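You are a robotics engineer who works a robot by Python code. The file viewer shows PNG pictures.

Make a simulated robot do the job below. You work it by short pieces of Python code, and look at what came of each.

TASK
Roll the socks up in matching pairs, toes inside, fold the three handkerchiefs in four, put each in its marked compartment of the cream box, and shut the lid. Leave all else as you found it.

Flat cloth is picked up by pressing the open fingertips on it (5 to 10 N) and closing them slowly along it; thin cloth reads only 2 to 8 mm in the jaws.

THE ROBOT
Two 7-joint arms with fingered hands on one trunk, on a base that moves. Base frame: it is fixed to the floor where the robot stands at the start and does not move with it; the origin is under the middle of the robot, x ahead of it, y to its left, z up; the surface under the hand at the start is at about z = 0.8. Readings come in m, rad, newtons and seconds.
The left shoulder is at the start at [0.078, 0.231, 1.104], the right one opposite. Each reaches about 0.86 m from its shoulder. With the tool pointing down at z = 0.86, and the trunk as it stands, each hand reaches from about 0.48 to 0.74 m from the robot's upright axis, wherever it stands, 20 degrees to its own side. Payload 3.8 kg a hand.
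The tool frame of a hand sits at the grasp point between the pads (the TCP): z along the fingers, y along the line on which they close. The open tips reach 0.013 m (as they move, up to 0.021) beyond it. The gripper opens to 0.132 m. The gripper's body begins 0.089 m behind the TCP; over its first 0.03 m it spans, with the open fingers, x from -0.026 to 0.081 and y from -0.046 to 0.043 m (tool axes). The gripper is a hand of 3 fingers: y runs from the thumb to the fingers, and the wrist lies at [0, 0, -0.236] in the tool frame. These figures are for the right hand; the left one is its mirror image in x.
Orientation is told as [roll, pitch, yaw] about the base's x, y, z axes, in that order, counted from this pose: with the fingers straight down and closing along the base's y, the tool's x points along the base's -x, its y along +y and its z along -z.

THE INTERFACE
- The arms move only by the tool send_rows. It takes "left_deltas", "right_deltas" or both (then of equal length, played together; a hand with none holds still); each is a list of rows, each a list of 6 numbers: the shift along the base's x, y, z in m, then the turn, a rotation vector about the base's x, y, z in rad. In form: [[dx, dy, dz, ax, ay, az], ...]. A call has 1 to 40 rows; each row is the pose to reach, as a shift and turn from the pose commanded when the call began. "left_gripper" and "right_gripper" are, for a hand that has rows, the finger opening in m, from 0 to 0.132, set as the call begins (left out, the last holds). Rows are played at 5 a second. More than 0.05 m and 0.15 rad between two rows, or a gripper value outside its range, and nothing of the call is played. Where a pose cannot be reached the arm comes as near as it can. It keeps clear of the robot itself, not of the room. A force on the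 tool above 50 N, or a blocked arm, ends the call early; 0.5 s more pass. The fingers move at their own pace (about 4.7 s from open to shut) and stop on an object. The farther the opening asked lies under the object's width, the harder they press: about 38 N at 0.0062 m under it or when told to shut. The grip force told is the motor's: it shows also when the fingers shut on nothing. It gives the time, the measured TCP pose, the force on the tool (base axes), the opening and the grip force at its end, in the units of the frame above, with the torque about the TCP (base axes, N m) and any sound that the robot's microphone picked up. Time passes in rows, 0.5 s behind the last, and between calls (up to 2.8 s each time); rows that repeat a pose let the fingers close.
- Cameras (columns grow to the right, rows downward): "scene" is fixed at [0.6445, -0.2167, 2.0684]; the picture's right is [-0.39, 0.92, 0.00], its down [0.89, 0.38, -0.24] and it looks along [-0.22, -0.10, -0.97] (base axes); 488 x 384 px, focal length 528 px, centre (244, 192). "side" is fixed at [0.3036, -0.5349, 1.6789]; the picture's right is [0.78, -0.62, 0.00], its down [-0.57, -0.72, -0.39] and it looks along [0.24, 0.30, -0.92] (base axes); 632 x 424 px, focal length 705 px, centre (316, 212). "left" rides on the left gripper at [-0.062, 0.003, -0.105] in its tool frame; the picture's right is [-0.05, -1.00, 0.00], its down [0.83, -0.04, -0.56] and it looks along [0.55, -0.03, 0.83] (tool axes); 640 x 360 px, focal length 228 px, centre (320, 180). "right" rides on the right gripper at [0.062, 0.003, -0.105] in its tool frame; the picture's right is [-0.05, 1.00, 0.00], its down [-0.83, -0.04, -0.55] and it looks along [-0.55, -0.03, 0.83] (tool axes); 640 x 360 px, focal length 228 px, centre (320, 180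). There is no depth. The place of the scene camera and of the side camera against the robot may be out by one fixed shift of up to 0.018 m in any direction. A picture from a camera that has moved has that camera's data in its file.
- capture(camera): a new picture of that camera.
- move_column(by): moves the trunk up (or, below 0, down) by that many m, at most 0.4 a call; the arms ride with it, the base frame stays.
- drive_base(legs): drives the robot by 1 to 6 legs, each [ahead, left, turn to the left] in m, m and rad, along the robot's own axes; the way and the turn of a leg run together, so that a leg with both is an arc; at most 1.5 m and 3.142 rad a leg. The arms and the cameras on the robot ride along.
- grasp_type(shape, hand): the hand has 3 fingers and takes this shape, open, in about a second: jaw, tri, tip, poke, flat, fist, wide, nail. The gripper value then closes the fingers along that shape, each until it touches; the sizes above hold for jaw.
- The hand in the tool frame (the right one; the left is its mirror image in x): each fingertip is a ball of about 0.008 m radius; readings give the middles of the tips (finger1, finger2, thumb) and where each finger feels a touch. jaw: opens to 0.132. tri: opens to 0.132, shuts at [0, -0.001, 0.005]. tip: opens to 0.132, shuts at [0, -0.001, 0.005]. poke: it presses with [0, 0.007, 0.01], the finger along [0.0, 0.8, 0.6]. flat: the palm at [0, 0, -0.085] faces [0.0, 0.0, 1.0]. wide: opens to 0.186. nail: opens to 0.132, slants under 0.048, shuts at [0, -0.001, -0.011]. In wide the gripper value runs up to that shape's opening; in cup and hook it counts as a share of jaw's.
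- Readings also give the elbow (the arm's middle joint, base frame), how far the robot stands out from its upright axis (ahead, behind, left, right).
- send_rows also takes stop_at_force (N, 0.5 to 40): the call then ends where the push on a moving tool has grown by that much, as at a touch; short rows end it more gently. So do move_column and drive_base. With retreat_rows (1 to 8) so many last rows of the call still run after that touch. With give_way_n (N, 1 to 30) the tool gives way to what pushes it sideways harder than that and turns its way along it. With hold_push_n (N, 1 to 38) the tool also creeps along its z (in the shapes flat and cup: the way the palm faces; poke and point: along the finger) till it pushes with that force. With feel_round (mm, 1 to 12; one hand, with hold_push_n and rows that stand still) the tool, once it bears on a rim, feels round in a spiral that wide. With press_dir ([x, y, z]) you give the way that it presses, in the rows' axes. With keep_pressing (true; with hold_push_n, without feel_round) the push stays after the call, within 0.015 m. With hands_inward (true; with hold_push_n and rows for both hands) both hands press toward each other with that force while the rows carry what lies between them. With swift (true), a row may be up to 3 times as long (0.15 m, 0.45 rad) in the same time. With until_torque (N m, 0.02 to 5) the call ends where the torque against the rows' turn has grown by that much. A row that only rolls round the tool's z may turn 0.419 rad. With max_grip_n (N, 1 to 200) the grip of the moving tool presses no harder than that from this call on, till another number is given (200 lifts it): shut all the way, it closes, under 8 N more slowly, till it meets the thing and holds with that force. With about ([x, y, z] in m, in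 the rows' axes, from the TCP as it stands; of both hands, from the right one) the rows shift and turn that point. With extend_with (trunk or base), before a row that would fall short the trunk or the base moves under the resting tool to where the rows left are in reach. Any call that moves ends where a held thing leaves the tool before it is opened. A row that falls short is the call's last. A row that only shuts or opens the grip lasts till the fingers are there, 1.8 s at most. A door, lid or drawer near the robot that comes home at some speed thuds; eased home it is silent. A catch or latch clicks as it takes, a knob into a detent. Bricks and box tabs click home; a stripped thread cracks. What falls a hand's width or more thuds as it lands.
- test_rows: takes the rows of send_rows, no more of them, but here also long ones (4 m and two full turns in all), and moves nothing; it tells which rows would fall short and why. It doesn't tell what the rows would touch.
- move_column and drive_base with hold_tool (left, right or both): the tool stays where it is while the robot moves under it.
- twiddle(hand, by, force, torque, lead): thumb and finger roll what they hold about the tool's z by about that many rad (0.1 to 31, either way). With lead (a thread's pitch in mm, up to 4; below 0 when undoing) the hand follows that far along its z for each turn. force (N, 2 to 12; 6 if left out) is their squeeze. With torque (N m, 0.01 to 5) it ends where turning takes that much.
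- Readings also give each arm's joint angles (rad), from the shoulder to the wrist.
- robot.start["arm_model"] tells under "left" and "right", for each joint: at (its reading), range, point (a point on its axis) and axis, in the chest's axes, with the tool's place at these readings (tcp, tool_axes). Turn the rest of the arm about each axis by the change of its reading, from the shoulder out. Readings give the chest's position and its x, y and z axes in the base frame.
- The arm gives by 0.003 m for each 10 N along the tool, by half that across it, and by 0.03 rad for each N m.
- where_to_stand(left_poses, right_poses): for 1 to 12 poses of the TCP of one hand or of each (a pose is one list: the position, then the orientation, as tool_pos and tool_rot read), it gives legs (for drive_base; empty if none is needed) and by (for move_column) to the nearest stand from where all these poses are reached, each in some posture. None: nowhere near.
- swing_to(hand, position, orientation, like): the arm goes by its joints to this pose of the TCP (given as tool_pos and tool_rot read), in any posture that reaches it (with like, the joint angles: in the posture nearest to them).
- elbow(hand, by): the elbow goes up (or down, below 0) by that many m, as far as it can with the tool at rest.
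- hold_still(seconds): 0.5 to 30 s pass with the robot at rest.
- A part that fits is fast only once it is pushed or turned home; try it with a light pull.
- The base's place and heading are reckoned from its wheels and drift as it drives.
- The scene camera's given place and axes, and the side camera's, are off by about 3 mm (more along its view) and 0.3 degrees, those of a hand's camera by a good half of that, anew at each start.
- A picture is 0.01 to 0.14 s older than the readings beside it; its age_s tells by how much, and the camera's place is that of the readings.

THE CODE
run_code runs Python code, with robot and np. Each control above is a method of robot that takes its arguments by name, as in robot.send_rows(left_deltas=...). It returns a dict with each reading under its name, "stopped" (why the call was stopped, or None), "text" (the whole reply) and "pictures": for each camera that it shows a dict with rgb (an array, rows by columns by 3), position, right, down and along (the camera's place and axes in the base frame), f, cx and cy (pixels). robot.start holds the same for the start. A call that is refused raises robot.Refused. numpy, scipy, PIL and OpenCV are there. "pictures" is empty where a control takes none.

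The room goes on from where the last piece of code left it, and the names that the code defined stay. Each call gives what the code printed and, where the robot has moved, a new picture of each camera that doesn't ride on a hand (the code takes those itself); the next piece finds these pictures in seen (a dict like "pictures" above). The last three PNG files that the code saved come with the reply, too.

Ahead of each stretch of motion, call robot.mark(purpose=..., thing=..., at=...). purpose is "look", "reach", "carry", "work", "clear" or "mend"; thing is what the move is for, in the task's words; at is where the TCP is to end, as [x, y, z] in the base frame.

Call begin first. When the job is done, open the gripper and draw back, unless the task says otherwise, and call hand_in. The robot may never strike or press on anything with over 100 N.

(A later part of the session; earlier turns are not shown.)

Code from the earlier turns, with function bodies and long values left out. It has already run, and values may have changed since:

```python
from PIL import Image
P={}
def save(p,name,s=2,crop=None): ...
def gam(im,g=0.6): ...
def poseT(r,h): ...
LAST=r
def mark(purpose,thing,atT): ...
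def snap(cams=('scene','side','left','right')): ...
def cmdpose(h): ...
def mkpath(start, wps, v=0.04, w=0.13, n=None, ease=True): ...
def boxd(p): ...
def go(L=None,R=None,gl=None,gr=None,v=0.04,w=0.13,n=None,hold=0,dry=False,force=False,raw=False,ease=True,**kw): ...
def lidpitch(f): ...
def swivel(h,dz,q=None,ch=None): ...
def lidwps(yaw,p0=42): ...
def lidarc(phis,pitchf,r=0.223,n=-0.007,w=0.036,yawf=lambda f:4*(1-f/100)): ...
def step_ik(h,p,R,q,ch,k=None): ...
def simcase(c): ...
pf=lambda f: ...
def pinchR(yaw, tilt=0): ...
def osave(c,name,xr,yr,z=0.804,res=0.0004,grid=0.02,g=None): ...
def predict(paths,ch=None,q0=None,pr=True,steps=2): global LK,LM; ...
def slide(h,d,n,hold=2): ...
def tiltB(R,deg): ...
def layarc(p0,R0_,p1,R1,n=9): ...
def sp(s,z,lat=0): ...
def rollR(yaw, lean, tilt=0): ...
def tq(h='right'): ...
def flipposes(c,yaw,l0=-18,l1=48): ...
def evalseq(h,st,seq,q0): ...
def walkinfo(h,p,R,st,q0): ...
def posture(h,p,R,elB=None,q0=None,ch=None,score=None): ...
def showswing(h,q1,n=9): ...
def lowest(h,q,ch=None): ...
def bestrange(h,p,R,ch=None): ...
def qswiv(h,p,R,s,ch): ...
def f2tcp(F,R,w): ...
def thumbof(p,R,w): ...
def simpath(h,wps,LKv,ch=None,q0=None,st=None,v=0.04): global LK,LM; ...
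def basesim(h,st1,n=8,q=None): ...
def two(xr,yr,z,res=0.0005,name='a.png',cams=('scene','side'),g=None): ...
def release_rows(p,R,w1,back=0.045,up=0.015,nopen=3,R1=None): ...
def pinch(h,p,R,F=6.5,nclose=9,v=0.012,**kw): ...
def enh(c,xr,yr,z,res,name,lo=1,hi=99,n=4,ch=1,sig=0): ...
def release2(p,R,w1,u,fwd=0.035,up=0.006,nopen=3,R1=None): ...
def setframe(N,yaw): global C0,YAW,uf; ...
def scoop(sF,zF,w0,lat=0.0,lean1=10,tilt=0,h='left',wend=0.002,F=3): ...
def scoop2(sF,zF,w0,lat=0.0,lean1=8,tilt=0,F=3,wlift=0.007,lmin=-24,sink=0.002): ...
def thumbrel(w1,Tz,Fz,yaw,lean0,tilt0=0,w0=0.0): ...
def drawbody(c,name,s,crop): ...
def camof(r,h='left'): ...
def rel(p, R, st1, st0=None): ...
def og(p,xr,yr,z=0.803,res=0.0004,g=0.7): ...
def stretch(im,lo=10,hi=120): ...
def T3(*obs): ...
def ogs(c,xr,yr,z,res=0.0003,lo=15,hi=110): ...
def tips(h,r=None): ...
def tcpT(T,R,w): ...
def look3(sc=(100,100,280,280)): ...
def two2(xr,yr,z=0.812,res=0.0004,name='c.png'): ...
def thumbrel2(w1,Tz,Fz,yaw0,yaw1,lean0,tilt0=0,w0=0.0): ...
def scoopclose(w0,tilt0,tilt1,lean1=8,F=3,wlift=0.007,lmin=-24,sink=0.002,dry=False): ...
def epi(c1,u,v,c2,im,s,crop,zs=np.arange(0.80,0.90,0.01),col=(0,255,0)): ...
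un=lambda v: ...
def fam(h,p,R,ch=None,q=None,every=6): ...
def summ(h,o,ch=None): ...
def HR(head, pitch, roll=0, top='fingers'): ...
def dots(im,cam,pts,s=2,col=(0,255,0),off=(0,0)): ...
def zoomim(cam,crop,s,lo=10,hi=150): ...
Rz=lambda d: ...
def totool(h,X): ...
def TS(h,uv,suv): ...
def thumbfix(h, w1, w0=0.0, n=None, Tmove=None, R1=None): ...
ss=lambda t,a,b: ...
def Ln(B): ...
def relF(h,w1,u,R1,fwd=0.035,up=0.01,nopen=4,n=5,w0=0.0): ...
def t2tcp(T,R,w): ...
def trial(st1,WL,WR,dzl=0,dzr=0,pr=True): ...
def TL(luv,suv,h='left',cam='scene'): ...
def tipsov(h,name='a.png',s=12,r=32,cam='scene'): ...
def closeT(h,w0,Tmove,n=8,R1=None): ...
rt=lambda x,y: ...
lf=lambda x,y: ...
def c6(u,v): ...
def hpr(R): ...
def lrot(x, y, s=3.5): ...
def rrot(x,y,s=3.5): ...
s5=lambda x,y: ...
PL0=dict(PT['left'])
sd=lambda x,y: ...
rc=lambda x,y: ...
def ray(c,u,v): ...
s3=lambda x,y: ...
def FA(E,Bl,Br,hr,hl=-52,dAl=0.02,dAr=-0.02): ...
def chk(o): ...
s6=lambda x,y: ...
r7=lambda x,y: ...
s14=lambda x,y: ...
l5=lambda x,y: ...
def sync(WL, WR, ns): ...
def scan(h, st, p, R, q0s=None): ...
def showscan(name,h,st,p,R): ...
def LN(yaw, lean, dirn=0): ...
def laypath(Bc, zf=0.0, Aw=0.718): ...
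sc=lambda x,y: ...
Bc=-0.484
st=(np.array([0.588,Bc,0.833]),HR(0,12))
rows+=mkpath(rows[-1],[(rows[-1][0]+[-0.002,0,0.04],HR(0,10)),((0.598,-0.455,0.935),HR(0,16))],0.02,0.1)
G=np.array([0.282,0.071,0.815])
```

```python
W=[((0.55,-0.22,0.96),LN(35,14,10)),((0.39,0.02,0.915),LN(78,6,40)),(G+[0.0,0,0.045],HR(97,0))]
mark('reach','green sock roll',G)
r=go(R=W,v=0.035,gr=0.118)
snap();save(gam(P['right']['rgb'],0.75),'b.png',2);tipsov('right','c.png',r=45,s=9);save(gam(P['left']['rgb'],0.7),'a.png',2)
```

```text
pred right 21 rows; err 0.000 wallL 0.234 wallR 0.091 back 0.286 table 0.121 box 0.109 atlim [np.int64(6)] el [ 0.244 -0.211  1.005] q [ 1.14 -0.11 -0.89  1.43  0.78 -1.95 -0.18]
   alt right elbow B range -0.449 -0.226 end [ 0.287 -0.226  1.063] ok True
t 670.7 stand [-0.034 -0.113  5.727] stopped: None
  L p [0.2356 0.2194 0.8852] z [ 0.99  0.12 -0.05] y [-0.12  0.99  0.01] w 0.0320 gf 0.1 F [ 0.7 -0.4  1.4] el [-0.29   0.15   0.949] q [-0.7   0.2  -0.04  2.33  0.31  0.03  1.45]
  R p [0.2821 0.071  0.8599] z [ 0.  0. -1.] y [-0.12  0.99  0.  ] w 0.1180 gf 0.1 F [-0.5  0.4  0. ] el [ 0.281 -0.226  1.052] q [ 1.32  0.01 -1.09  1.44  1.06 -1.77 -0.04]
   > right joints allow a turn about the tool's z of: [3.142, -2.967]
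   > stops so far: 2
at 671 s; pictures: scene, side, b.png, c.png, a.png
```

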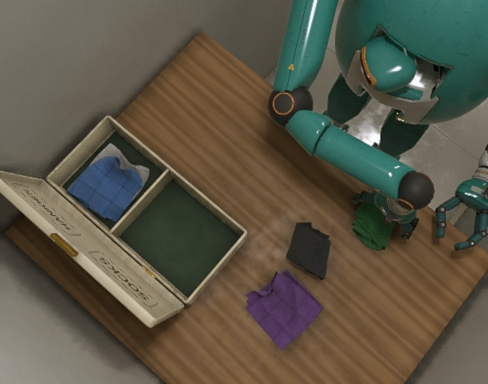

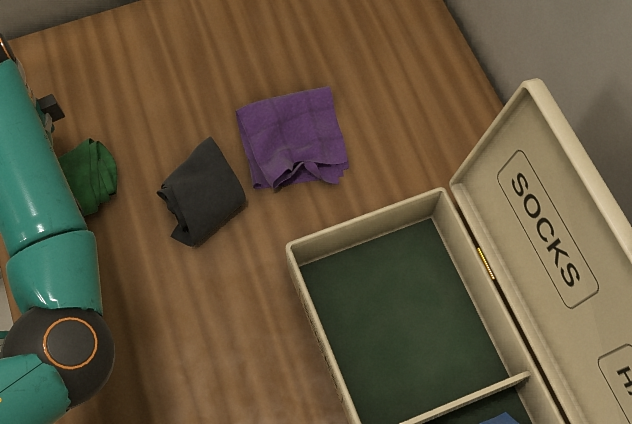

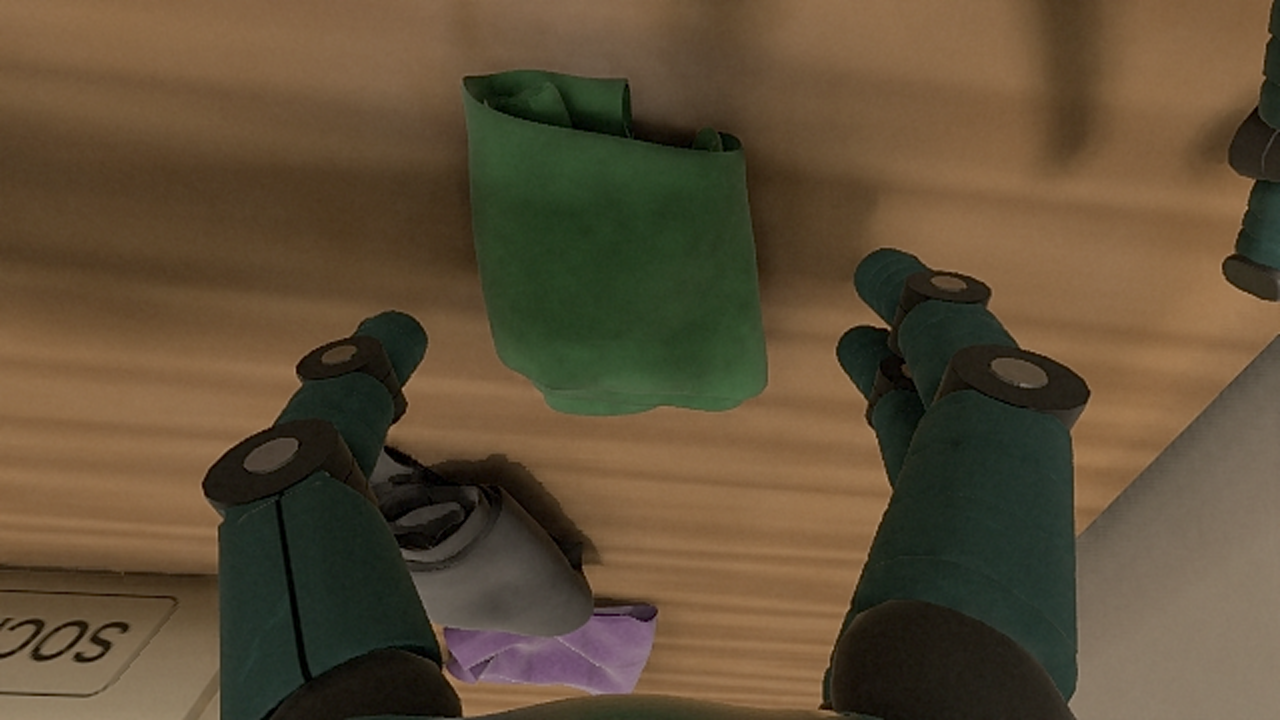

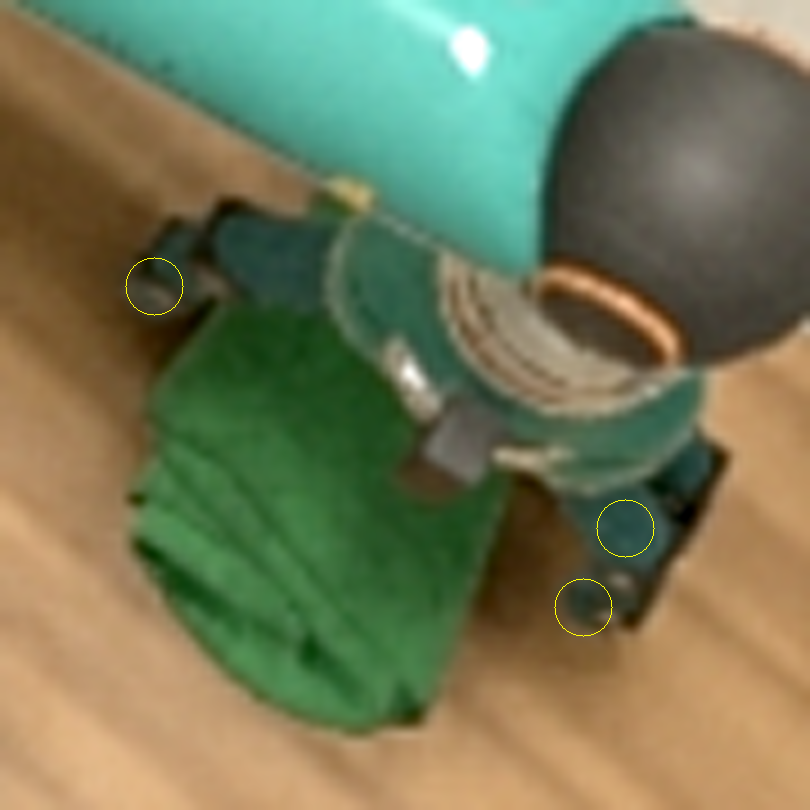

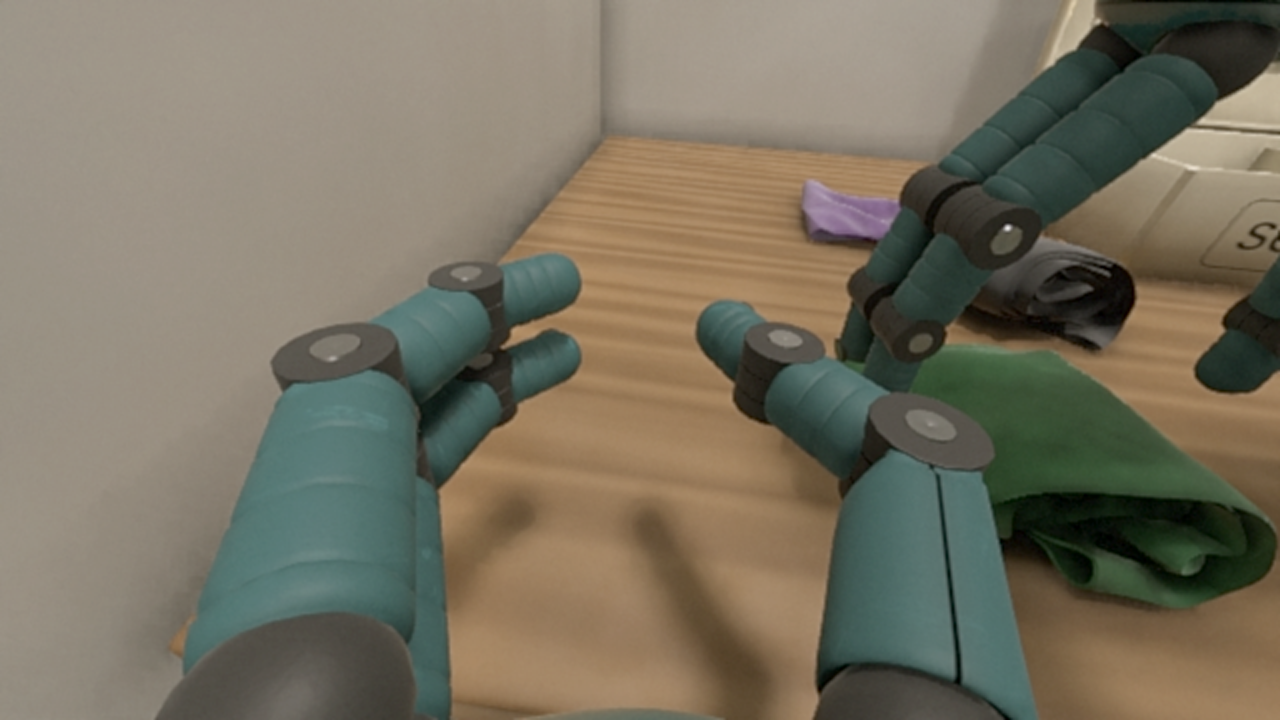

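```python
G=np.array([0.283,0.070,0.815])
r=go(R=[(G,HR(97,0))],v=0.014)
r=go(R=[],n=3,hold_push_n=2,force=True);print(tq(),tips('right'))
p,R=poseT(LAST,'right')
r=go(R=[(p+[0,0,0.002],HR(97,0))],n=14,gr=0.045,max_grip_n=10);print(tips('right'))
snap();save(gam(P['right']['rgb'],0.7),'b.png',2);save(gam(P['left']['rgb'],0.7),'a.png',4,(360,70,640,330));save(gam(P['side']['rgb'],0.8),'c.png',4,(0,80,200,280))
```

```text
pred right 5 rows; err 0.000 wallL 0.235 wallR 0.257 back 0.550 table 0.076 box 0.218 atlim [] el [ 0.272 -0.228  1.033] q [ 1.26 -0.   -1.15  1.38  1.01 -1.68 -0.08]
t 672.1 stand [-0.034 -0.113  5.727] stopped: None
  L p [0.2355 0.2193 0.8852] z [ 0.99  0.12 -0.05] y [-0.12  0.99  0.01] w 0.0320 gf 0.1 F [ 0.7 -0.4  1.3] el [-0.29   0.15   0.949] q [-0.7   0.2  -0.04  2.33  0.31  0.03  1.45]
  R p [0.2834 0.0701 0.8151] z [-0.  0. -1.] y [-0.12  0.99  0.  ] w 0.1180 gf 0.0 F [-0.4  0.4 -0.2] el [ 0.272 -0.229  1.033] q [ 1.26 -0.   -1.15  1.39  1.01 -1.68 -0.08]
   > right joints allow a turn about the tool's z of: [3.142, -2.967]
   > stops so far: 2
 pred right 3 rows; err 0.000 wallL 0.236 wallR 0.257 back 0.558 table 0.076 box 0.218 atlim [] el [ 0.272 -0.229  1.033] q [ 1.26 -0.   -1.15  1.39  1.01 -1.68 -0.08]
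t 672.9 stand [-0.034 -0.113  5.727] stopped: None
  L p [0.2355 0.2193 0.8852] z [ 0.99  0.12 -0.05] y [-0.12  0.99  0.01] w 0.0320 gf 0.0 F [ 0.4 -0.3  1.3] el [-0.29   0.15   0.949] q [-0.7   0.2  -0.04  2.33  0.31  0.03  1.45]
  R p [0.2837 0.0705 0.8129] z [-0.  0. -1.] y [-0.12  0.99  0.  ] w 0.1180 gf 0.1 F [-0.3  0.3  0.5] el [ 0.271 -0.229  1.032] q [ 1.26 -0.   -1.15  1.38  1.01 -1.68 -0.08]
   > left_mean force: [0.48, -0.57, 1.4]
   > right_mean force: [-0.28, 0.49, -0.01]
   > right joints allow a turn about the tool's z of: [2.967, -2.967]
   > stops so far: 2
[ 0.05 -0.06 -0.  ] ['right_fingertips: [[0.0119, 0.0662, 0.0055], [-0.0121, 0.0672, 0.0058], [0.0007, -0.0684, 0.0035]]']
 pred right 14 rows; err 0.000 wallL 0.235 wallR 0.257 back 0.559 table 0.073 box 0.218 atlim [] el [ 0.271 -0.228  1.033] q [ 1.26 -0.01 -1.15  1.38  1.01 -1.68 -0.08]
t 677.4 stand [-0.034 -0.113  5.727] stopped: None
  L p [0.2356 0.2195 0.8852] z [ 0.99  0.12 -0.05] y [-0.12  0.99  0.01] w 0.0320 gf 0.0 F [ 0.7 -0.2  1.4] el [-0.29   0.15   0.949] q [-0.7   0.2  -0.04  2.33  0.31  0.03  1.45]
  R p [0.2834 0.0705 0.8153] z [-0.   -0.01 -1.  ] y [-0.12  0.99 -0.  ] w 0.0313 gf 0.5 F [-0.3  0.6 -0.5] el [ 0.272 -0.227  1.034] q [ 1.26 -0.01 -1.15  1.38  1.01 -1.69 -0.08]
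   > right joints allow a turn about the tool's z of: [2.967, -2.967]
   > stops so far: 2
['right_fingertips: [[0.0119, 0.0201, 0.0047], [-0.0126, 0.0215, 0.0052], [0.0003, -0.0272, 0.0034]]']
at 678 s; pictures: scene, side, b.png, a.png, c.png
```

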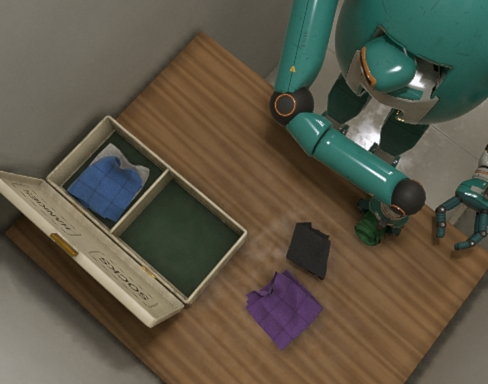

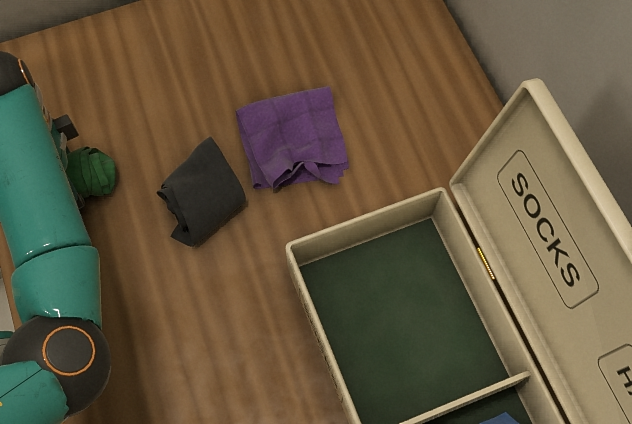

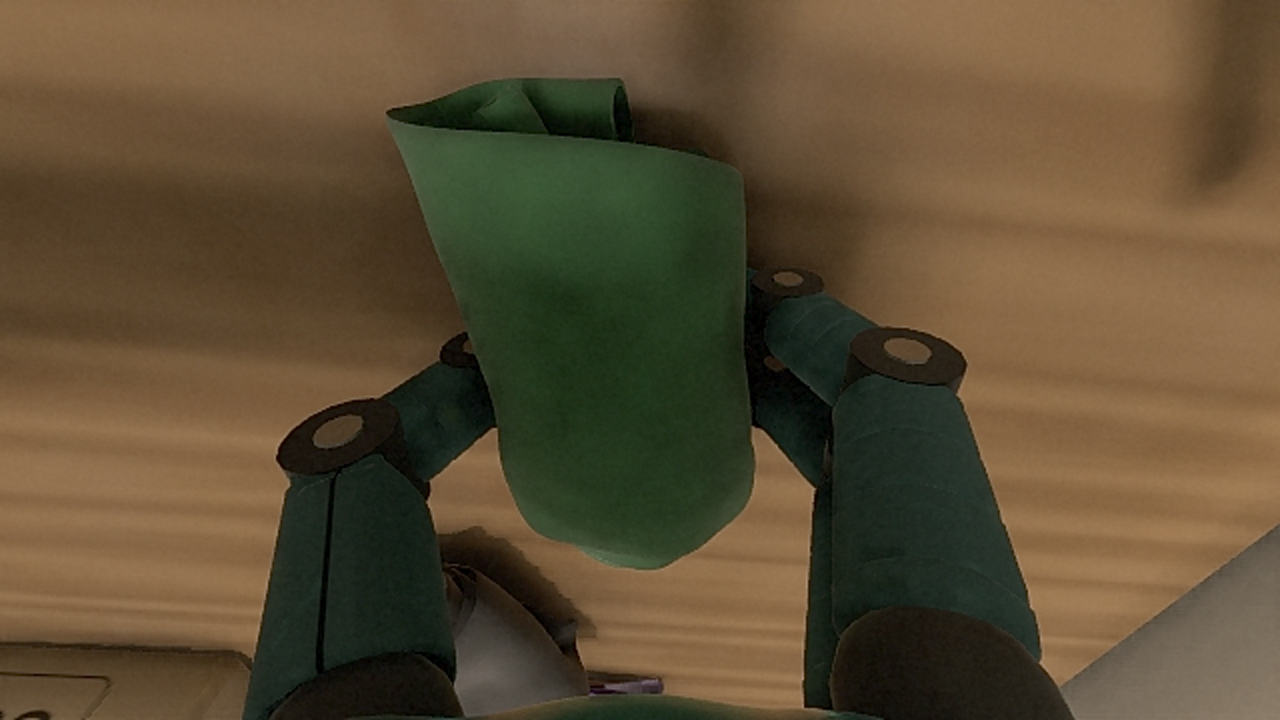

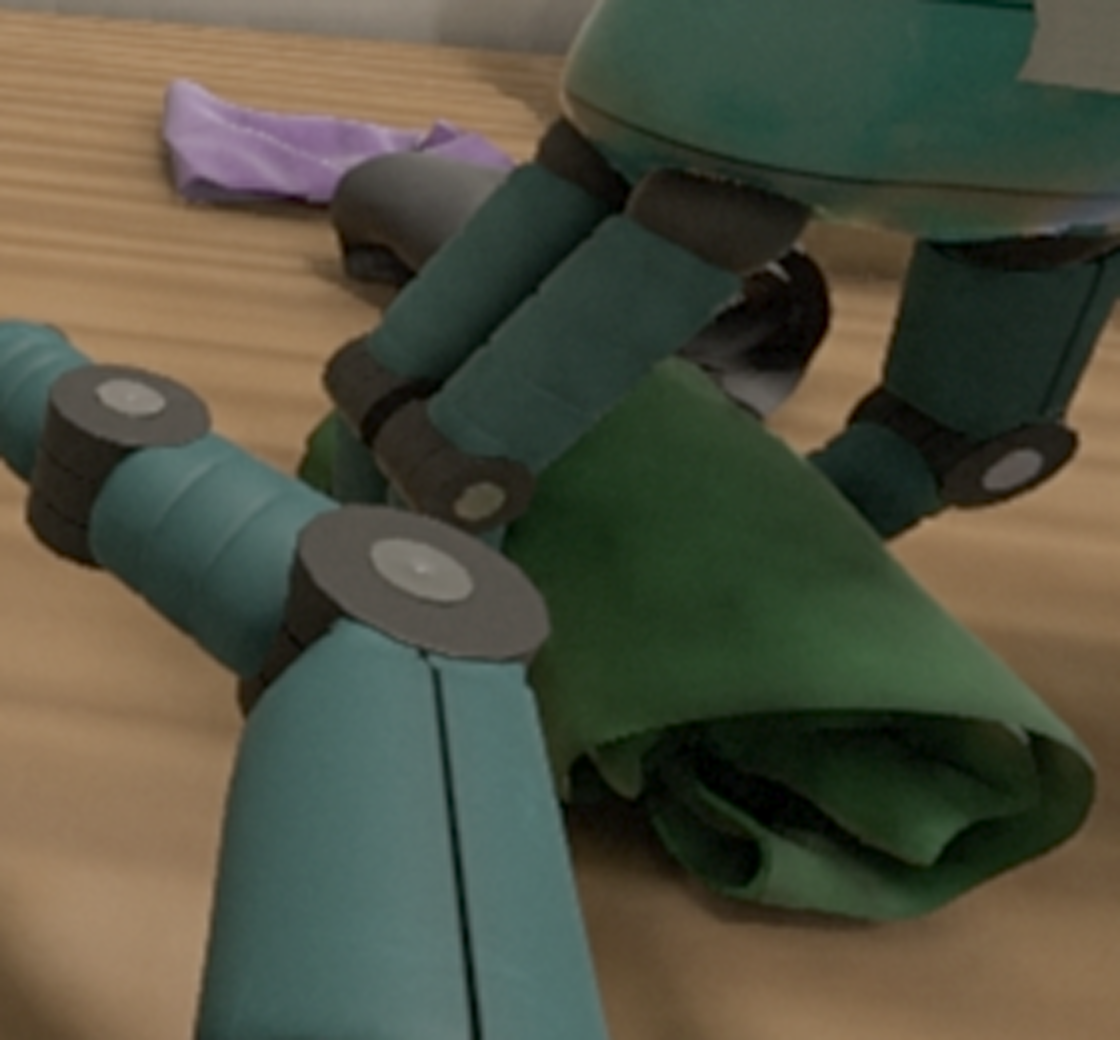

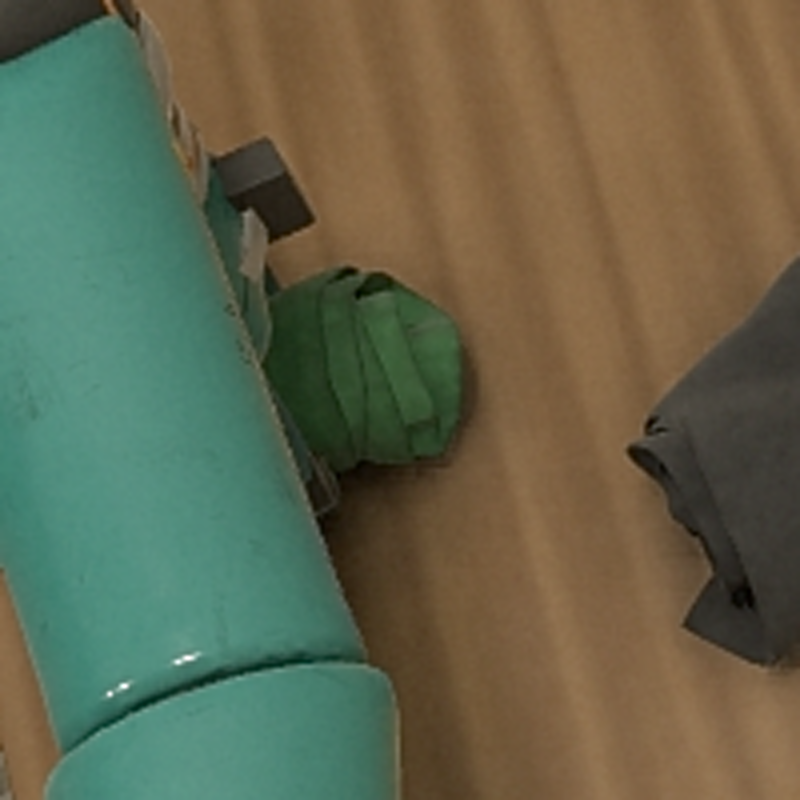

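```python
mark('carry','green sock roll',(0.625,-0.315,0.825))
r=go(R=[((0.288,0.066,0.86),HR(97,0))],v=0.012);print(tips('right'))
snap();save(gam(P['right']['rgb'],0.7),'b.png',2);save(gam(P['left']['rgb'],0.7),'a.png',4,(360,20,640,300))
```

```text
pred right 5 rows; err 0.000 wallL 0.235 wallR 0.257 back 0.547 table 0.081 box 0.218 atlim [] el [ 0.283 -0.23   1.052] q [ 1.32  0.02 -1.08  1.45  1.06 -1.77 -0.05]
t 679.0 stand [-0.034 -0.113  5.727] stopped: None
  L p [0.2356 0.2194 0.8851] z [ 0.99  0.12 -0.05] y [-0.12  0.99  0.01] w 0.0320 gf 0.0 F [ 0.6 -0.6  1.2] el [-0.29   0.15   0.949] q [-0.7   0.2  -0.04  2.33  0.31  0.03  1.45]
  R p [0.2886 0.0667 0.8604] z [-0. -0. -1.] y [-0.12  0.99 -0.  ] w 0.0313 gf 0.9 F [-0.4  0.1 -0.5] el [ 0.282 -0.229  1.052] q [ 1.32  0.02 -1.08  1.44  1.06 -1.77 -0.06]
   > right joints allow a turn about the tool's z of: [3.142, -2.967]
   > stops so far: 2
['right_fingertips: [[0.0119, 0.0201, 0.0047], [-0.0126, 0.0215, 0.0052], [0.0003, -0.0272, 0.0034]]']
at 680 s; pictures: scene, side, b.png, a.png
```

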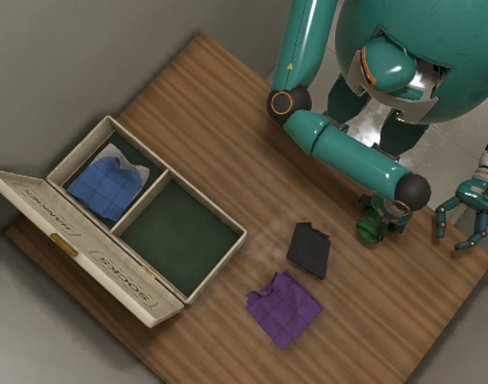

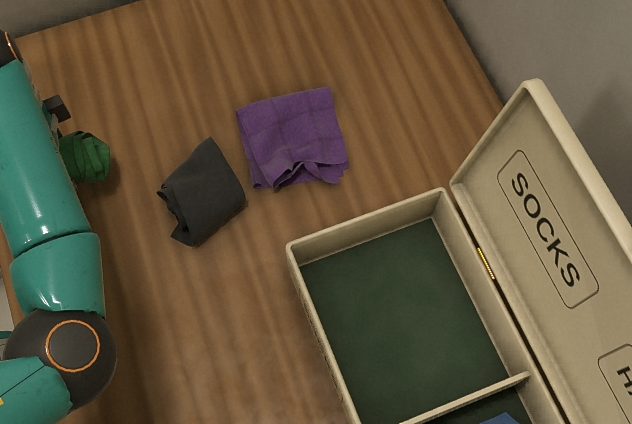

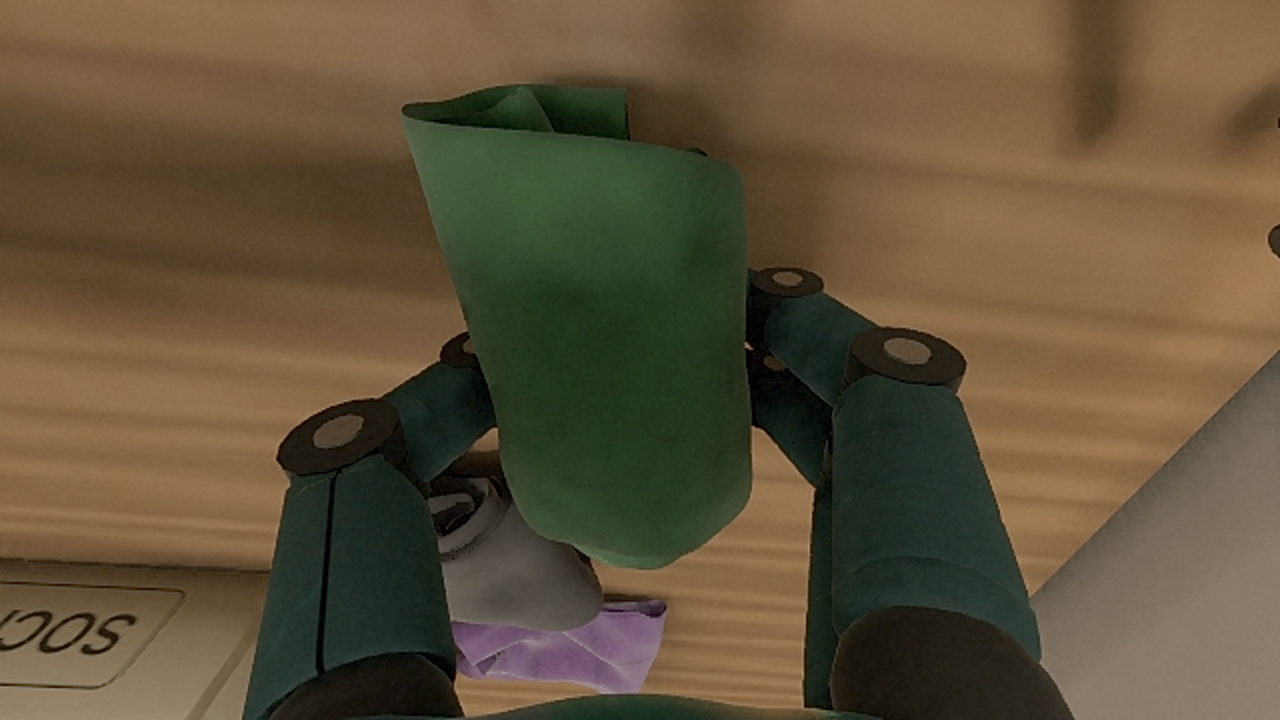

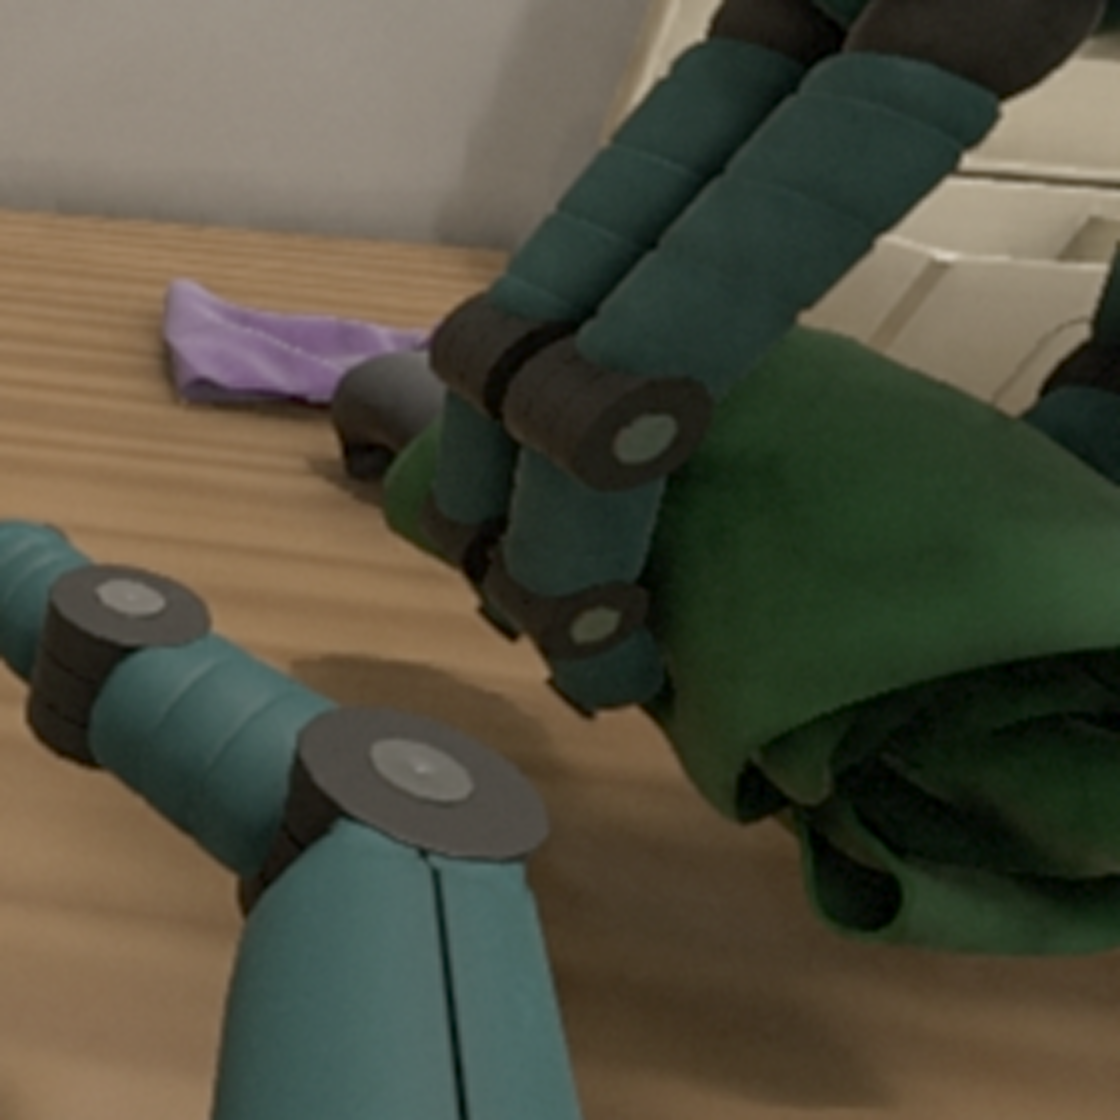

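```python
W=[((0.335,0.03,0.912),LN(85,3,30)),((0.48,-0.15,0.945),LN(42,12,10)),((0.60,-0.283,0.935),HR(4,14)),((0.622,-0.297,0.885),HR(0,11)),((0.622,-0.298,0.85),HR(0,9))]
for lk in (0.,1.):
    ok,o=simpath('right',W,lk,v=0.03);print(ok,summ('right',o),chk(o),o[-1][2][3].round(3))
r=go(R=W,v=0.03,w=0.12)
if r:
    print(tips('right'));snap();save(gam(P['right']['rgb'],0.7),'b.png',2);Image.fromarray(ogs('scene',(0.49,0.78),(-0.42,-0.12),0.85,0.0003,5,170)).save('a.png')
```

```text
True err 0.0002 elB -0.449..-0.234 sw 55 q2min 0.04 q4 0.90..1.69 q6 -1.89..-1.53 q7 -0.03..0.56 qend [ 1.19  0.56 -0.61  0.9   0.87 -1.53  0.47] wallR 0.086 row 15/21 sph 5 [ 0.308 -0.412  1.071]
True err 0.0002 elB -0.467..-0.235 sw 68 q2min 0.05 q4 0.91..1.70 q6 -1.79..-1.44 q7 -0.02..0.64 qend [ 1.25  0.64 -0.84  0.91  1.08 -1.44  0.53] wallR 0.068 row 15/21 sph 5 [ 0.314 -0.423  1.093]
 pred right 21 rows; err 0.000 wallL 0.245 wallR 0.086 back 0.248 table 0.110 box 0.024 atlim [] el [ 0.308 -0.412  1.071] q [ 1.19  0.56 -0.61  0.9   0.87 -1.53  0.47]
   alt right elbow B range -0.467 -0.235 end [ 0.314 -0.423  1.093] ok True
t 684.3 stand [-0.034 -0.113  5.727] stopped: None
  L p [0.2356 0.2194 0.8854] z [ 0.99  0.12 -0.05] y [-0.12  0.99  0.01] w 0.0320 gf 0.1 F [ 0.6 -0.2  1.1] el [-0.29   0.15   0.949] q [-0.7   0.2  -0.04  2.33  0.31  0.03  1.45]
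  R p [ 0.6223 -0.2979  0.8511] z [ 0.16 -0.01 -0.99] y [ 0.99 -0.    0.16] w 0.0309 gf 0.8 F [-0.7  0.4 -0.7] el [ 0.314 -0.423  1.091] q [ 1.25  0.63 -0.83  0.92  1.05 -1.45  0.54]
   > right joints allow a turn about the tool's z of: [2.618, -3.491]
   > stops so far: 2
['right_fingertips: [[0.0119, 0.0201, 0.0047], [-0.0126, 0.0215, 0.0052], [0.0003, -0.0272, 0.0034]]']
at 685 s; pictures: scene, side, b.png, a.png
```

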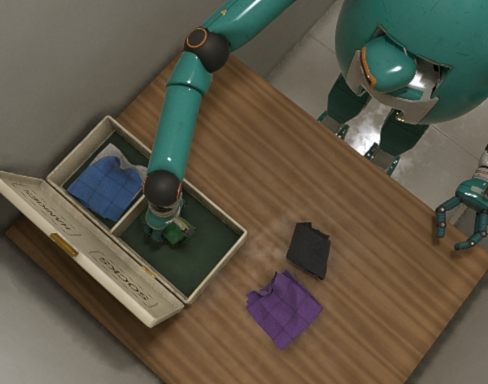

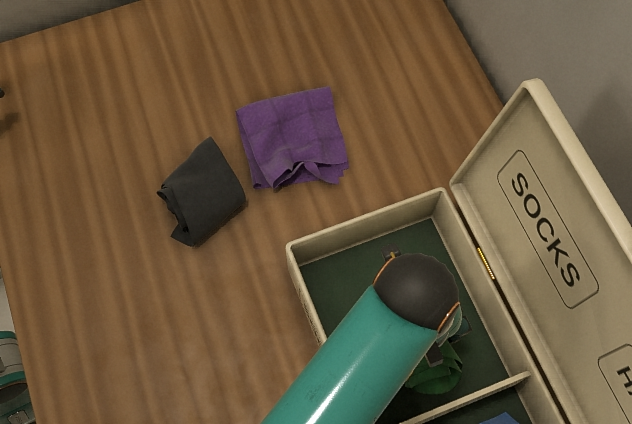

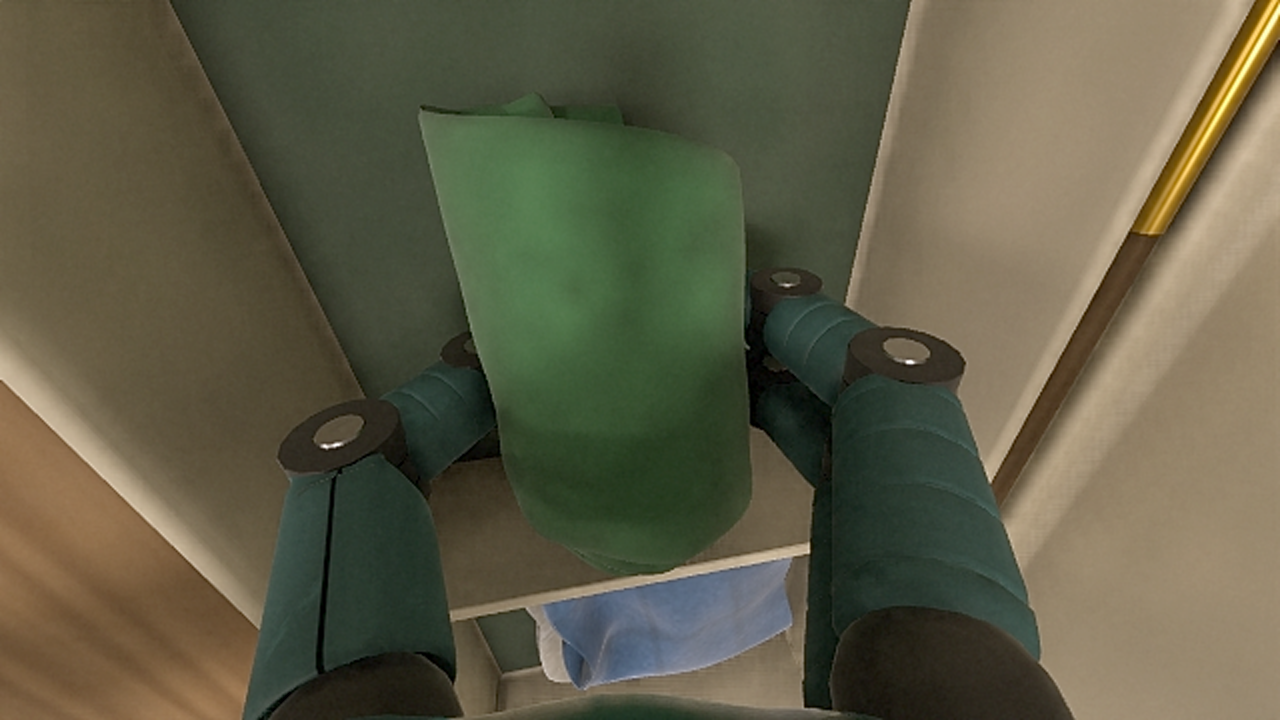

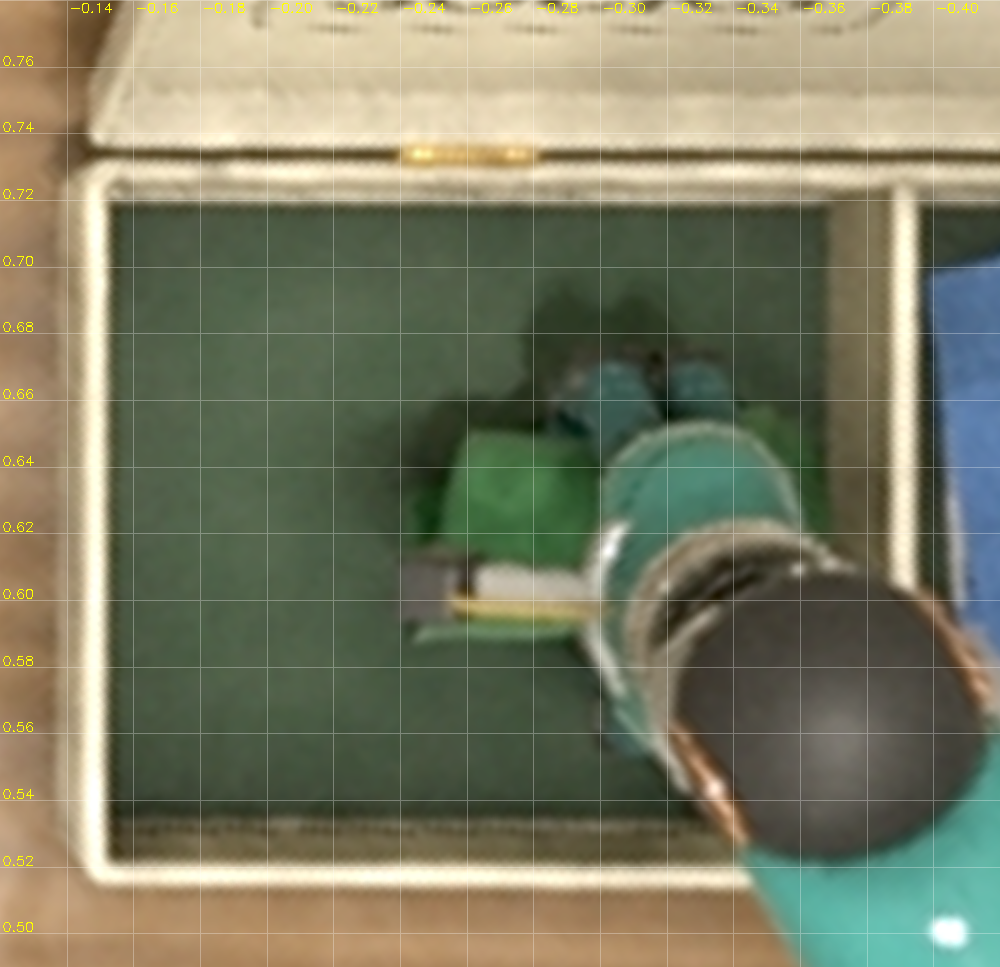

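```python
r=go(R=[((0.626,-0.312,0.838),HR(0,8)),((0.621,-0.314,0.824),HR(0,7))],v=0.009,force=True)
r=go(R=[((0.621,-0.314,0.828),HR(0,7))],n=10,gr=0.095,force=True);print(tips('right'))
snap();save(gam(P['right']['rgb'],0.7),'b.png',2);Image.fromarray(ogs('scene',(0.49,0.78),(-0.42,-0.12),0.83,0.0003,5,170)).save('a.png')
```

```text
pred right 5 rows; err 0.000 wallL 0.573 wallR 0.112 back 0.242 table 0.084 box -0.002 atlim [] el [ 0.312 -0.416  1.085] q [ 1.24  0.61 -0.83  0.8   1.07 -1.41  0.45]
t 689.8 stand [-0.034 -0.113  5.727] stopped: None
  L p [0.2355 0.2193 0.8852] z [ 0.99  0.12 -0.05] y [-0.12  0.99  0.01] w 0.0320 gf 0.1 F [ 0.6 -0.3  1.1] el [-0.29   0.15   0.949] q [-0.7   0.2  -0.04  2.33  0.31  0.03  1.45]
  R p [ 0.6222 -0.314   0.8241] z [ 0.13  0.   -0.99] y [ 0.99 -0.    0.13] w 0.0309 gf 0.8 F [-0.4  0.4 -0.5] el [ 0.312 -0.416  1.084] q [ 1.24  0.6  -0.82  0.79  1.07 -1.41  0.44]
   > right joints allow a turn about the tool's z of: [2.618, -3.491]
   > stops so far: 2
 pred right 10 rows; err 0.000 wallL 0.587 wallR 0.117 back 0.245 table 0.084 box -0.002 atlim [] el [ 0.312 -0.417  1.086] q [ 1.24  0.61 -0.82  0.81  1.07 -1.42  0.45]
t 693.2 stand [-0.034 -0.113  5.727] stopped: None
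  L p [0.2355 0.2193 0.8852] z [ 0.99  0.12 -0.05] y [-0.12  0.99  0.01] w 0.0320 gf 0.1 F [ 0.6 -0.2  1.1] el [-0.29   0.15   0.949] q [-0.7   0.2  -0.04  2.33  0.31  0.03  1.45]
  R p [ 0.622  -0.3138  0.8286] z [ 0.12  0.   -0.99] y [0.99 0.   0.12] w 0.0928 gf 0.0 F [-0.7  0.3 -0.4] el [ 0.314 -0.416  1.087] q [ 1.24  0.61 -0.82  0.8   1.07 -1.42  0.44]
   > right joints allow a turn about the tool's z of: [2.618, -3.491]
   > stops so far: 2
['right_fingertips: [[0.0112, 0.055, 0.0049], [-0.0115, 0.0545, 0.0051], [-0.0003, -0.057, 0.0039]]']
at 693 s; pictures: scene, side, b.png, a.png
```

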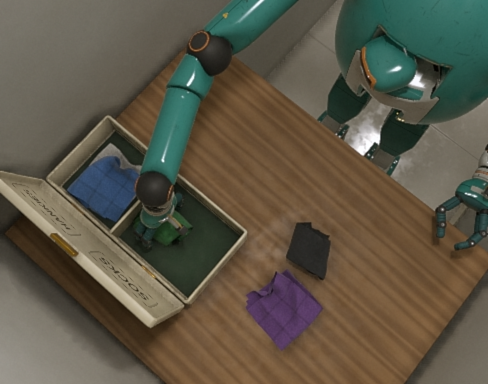

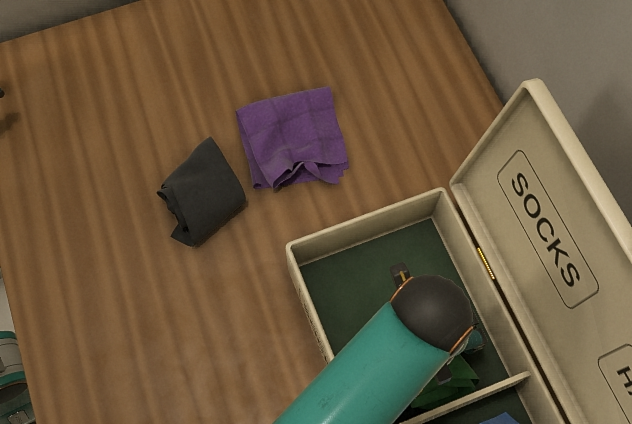

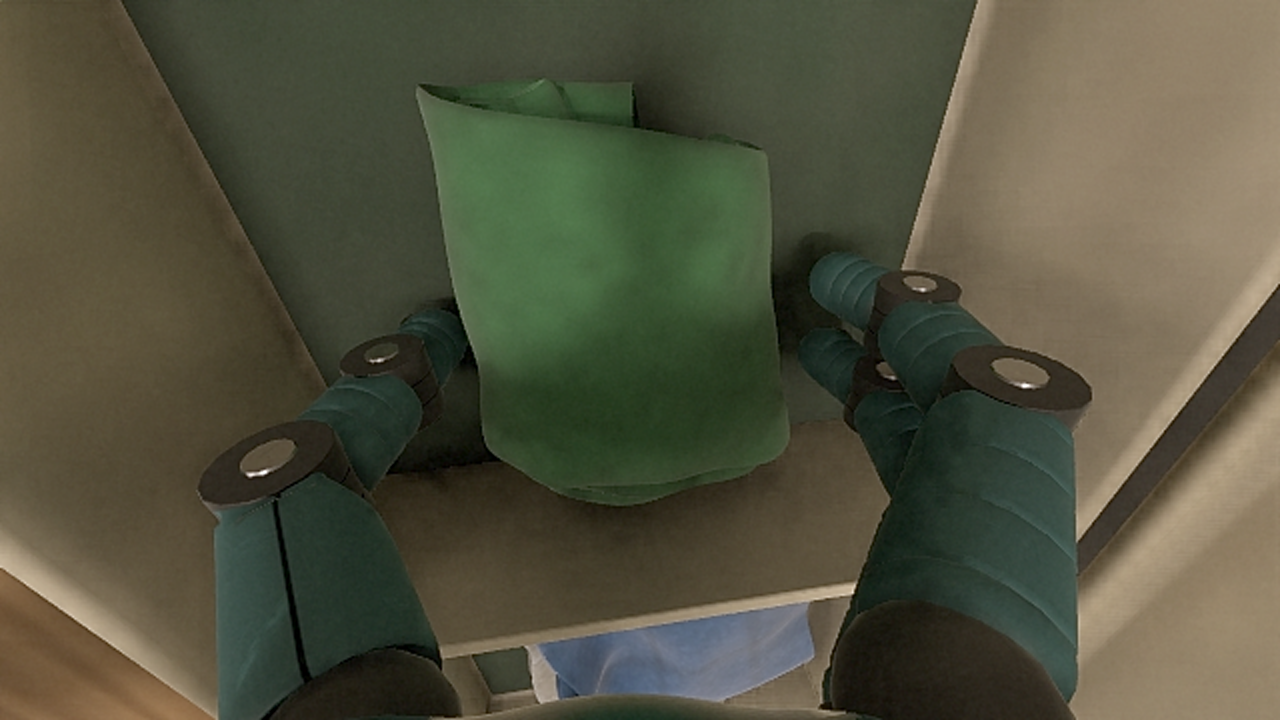

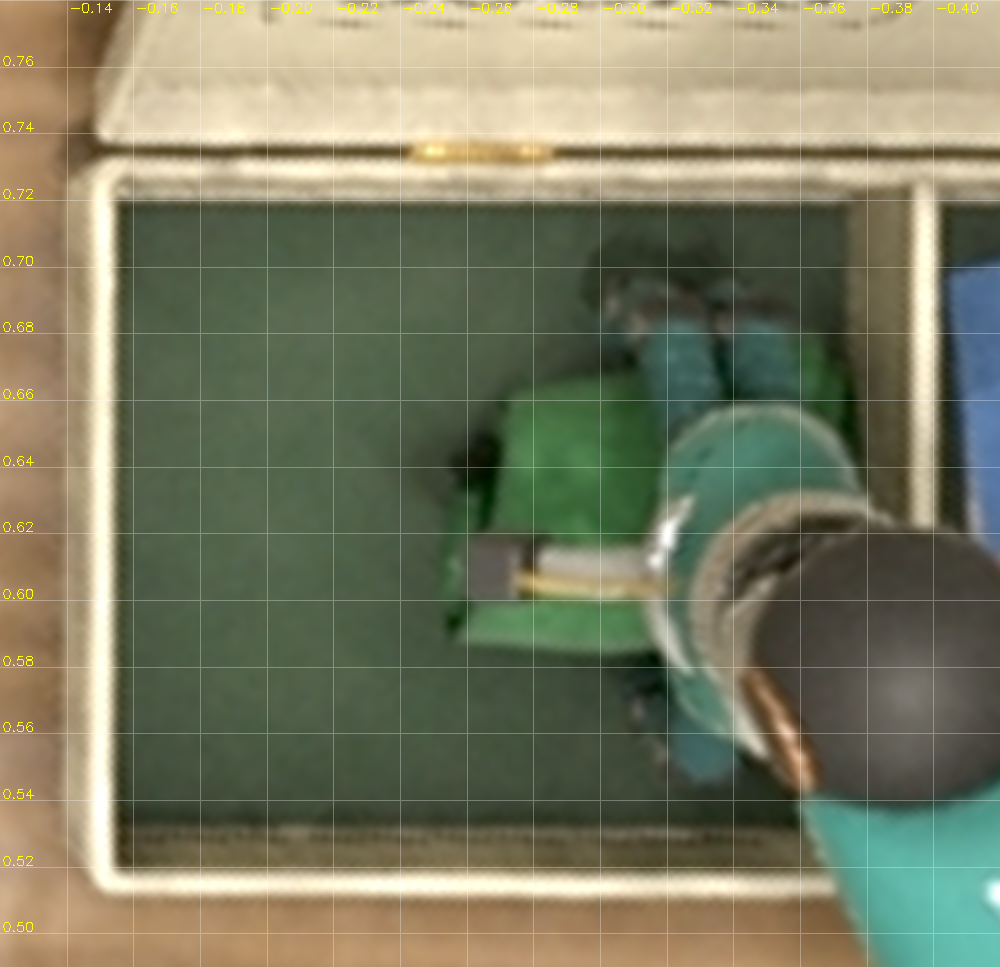

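```python
K=np.array([0.4435,0.010,0.815])
W=[((0.621,-0.312,0.875),HR(0,8)),((0.61,-0.28,0.925),HR(12,11)),((0.52,-0.11,0.925),LN(70,6,25)),(K+[0.003,-0.004,0.05],HR(110,0))]
for lk in (0.,1.):
    ok,o=simpath('right',W,lk,v=0.03);print(ok,summ('right',o),chk(o))
pth=mkpath(cmdpose('right'),W,0.03,0.13)
mark('clear','green sock roll',pth[3][0])
r=go(R=pth[:4],raw=True,force=True) if False else None
mark('reach','black sock roll',K)
# the fingers may open further only once they are above the rim
r=go(R=W,v=0.03,gr=0.112,force=True)
snap();save(gam(P['right']['rgb'],0.6),'b.png',2);Image.fromarray(ogs('scene',(0.49,0.78),(-0.61,-0.11),0.83,0.0005,5,170)).save('a.png');tipsov('right','c.png',r=45,s=9)
```

```text
True err 0.0002 elB -0.444..-0.263 sw 72 q2min 0.18 q4 0.84..1.27 q6 -1.66..-1.45 q7 -0.71..0.50 qend [ 1.46  0.18 -1.1   1.06  1.22 -1.6  -0.71] wallR 0.091 row 3/18 sph 5
True err 0.0002 elB -0.444..-0.263 sw 72 q2min 0.18 q4 0.84..1.27 q6 -1.66..-1.45 q7 -0.71..0.50 qend [ 1.46  0.18 -1.1   1.06  1.22 -1.6  -0.71] wallR 0.091 row 3/18 sph 5
 pred right 18 rows; err 0.000 wallL 0.299 wallR 0.091 back 0.245 table 0.104 box 0.018 atlim [] el [ 0.315 -0.263  1.104] q [ 1.46  0.18 -1.1   1.06  1.22 -1.6  -0.71]
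t 697.2 stand [-0.034 -0.113  5.727] stopped: None
  L p [0.2355 0.2193 0.8853] z [ 0.99  0.12 -0.05] y [-0.12  0.99  0.01] w 0.0320 gf 0.1 F [ 0.6 -0.2  0.9] el [-0.29   0.15   0.949] q [-0.7   0.2  -0.04  2.33  0.31  0.03  1.45]
  R p [0.4466 0.0059 0.8649] z [-0. -0. -1.] y [-0.34  0.94  0.  ] w 0.1102 gf 0.1 F [-0.5  0.3 -0.3] el [ 0.314 -0.262  1.104] q [ 1.45  0.18 -1.09  1.06  1.22 -1.6  -0.72]
   > right joints allow a turn about the tool's z of: [4.363, -2.269]
   > stops so far: 2
at 697 s; pictures: scene, side, b.png, a.png, c.png
```

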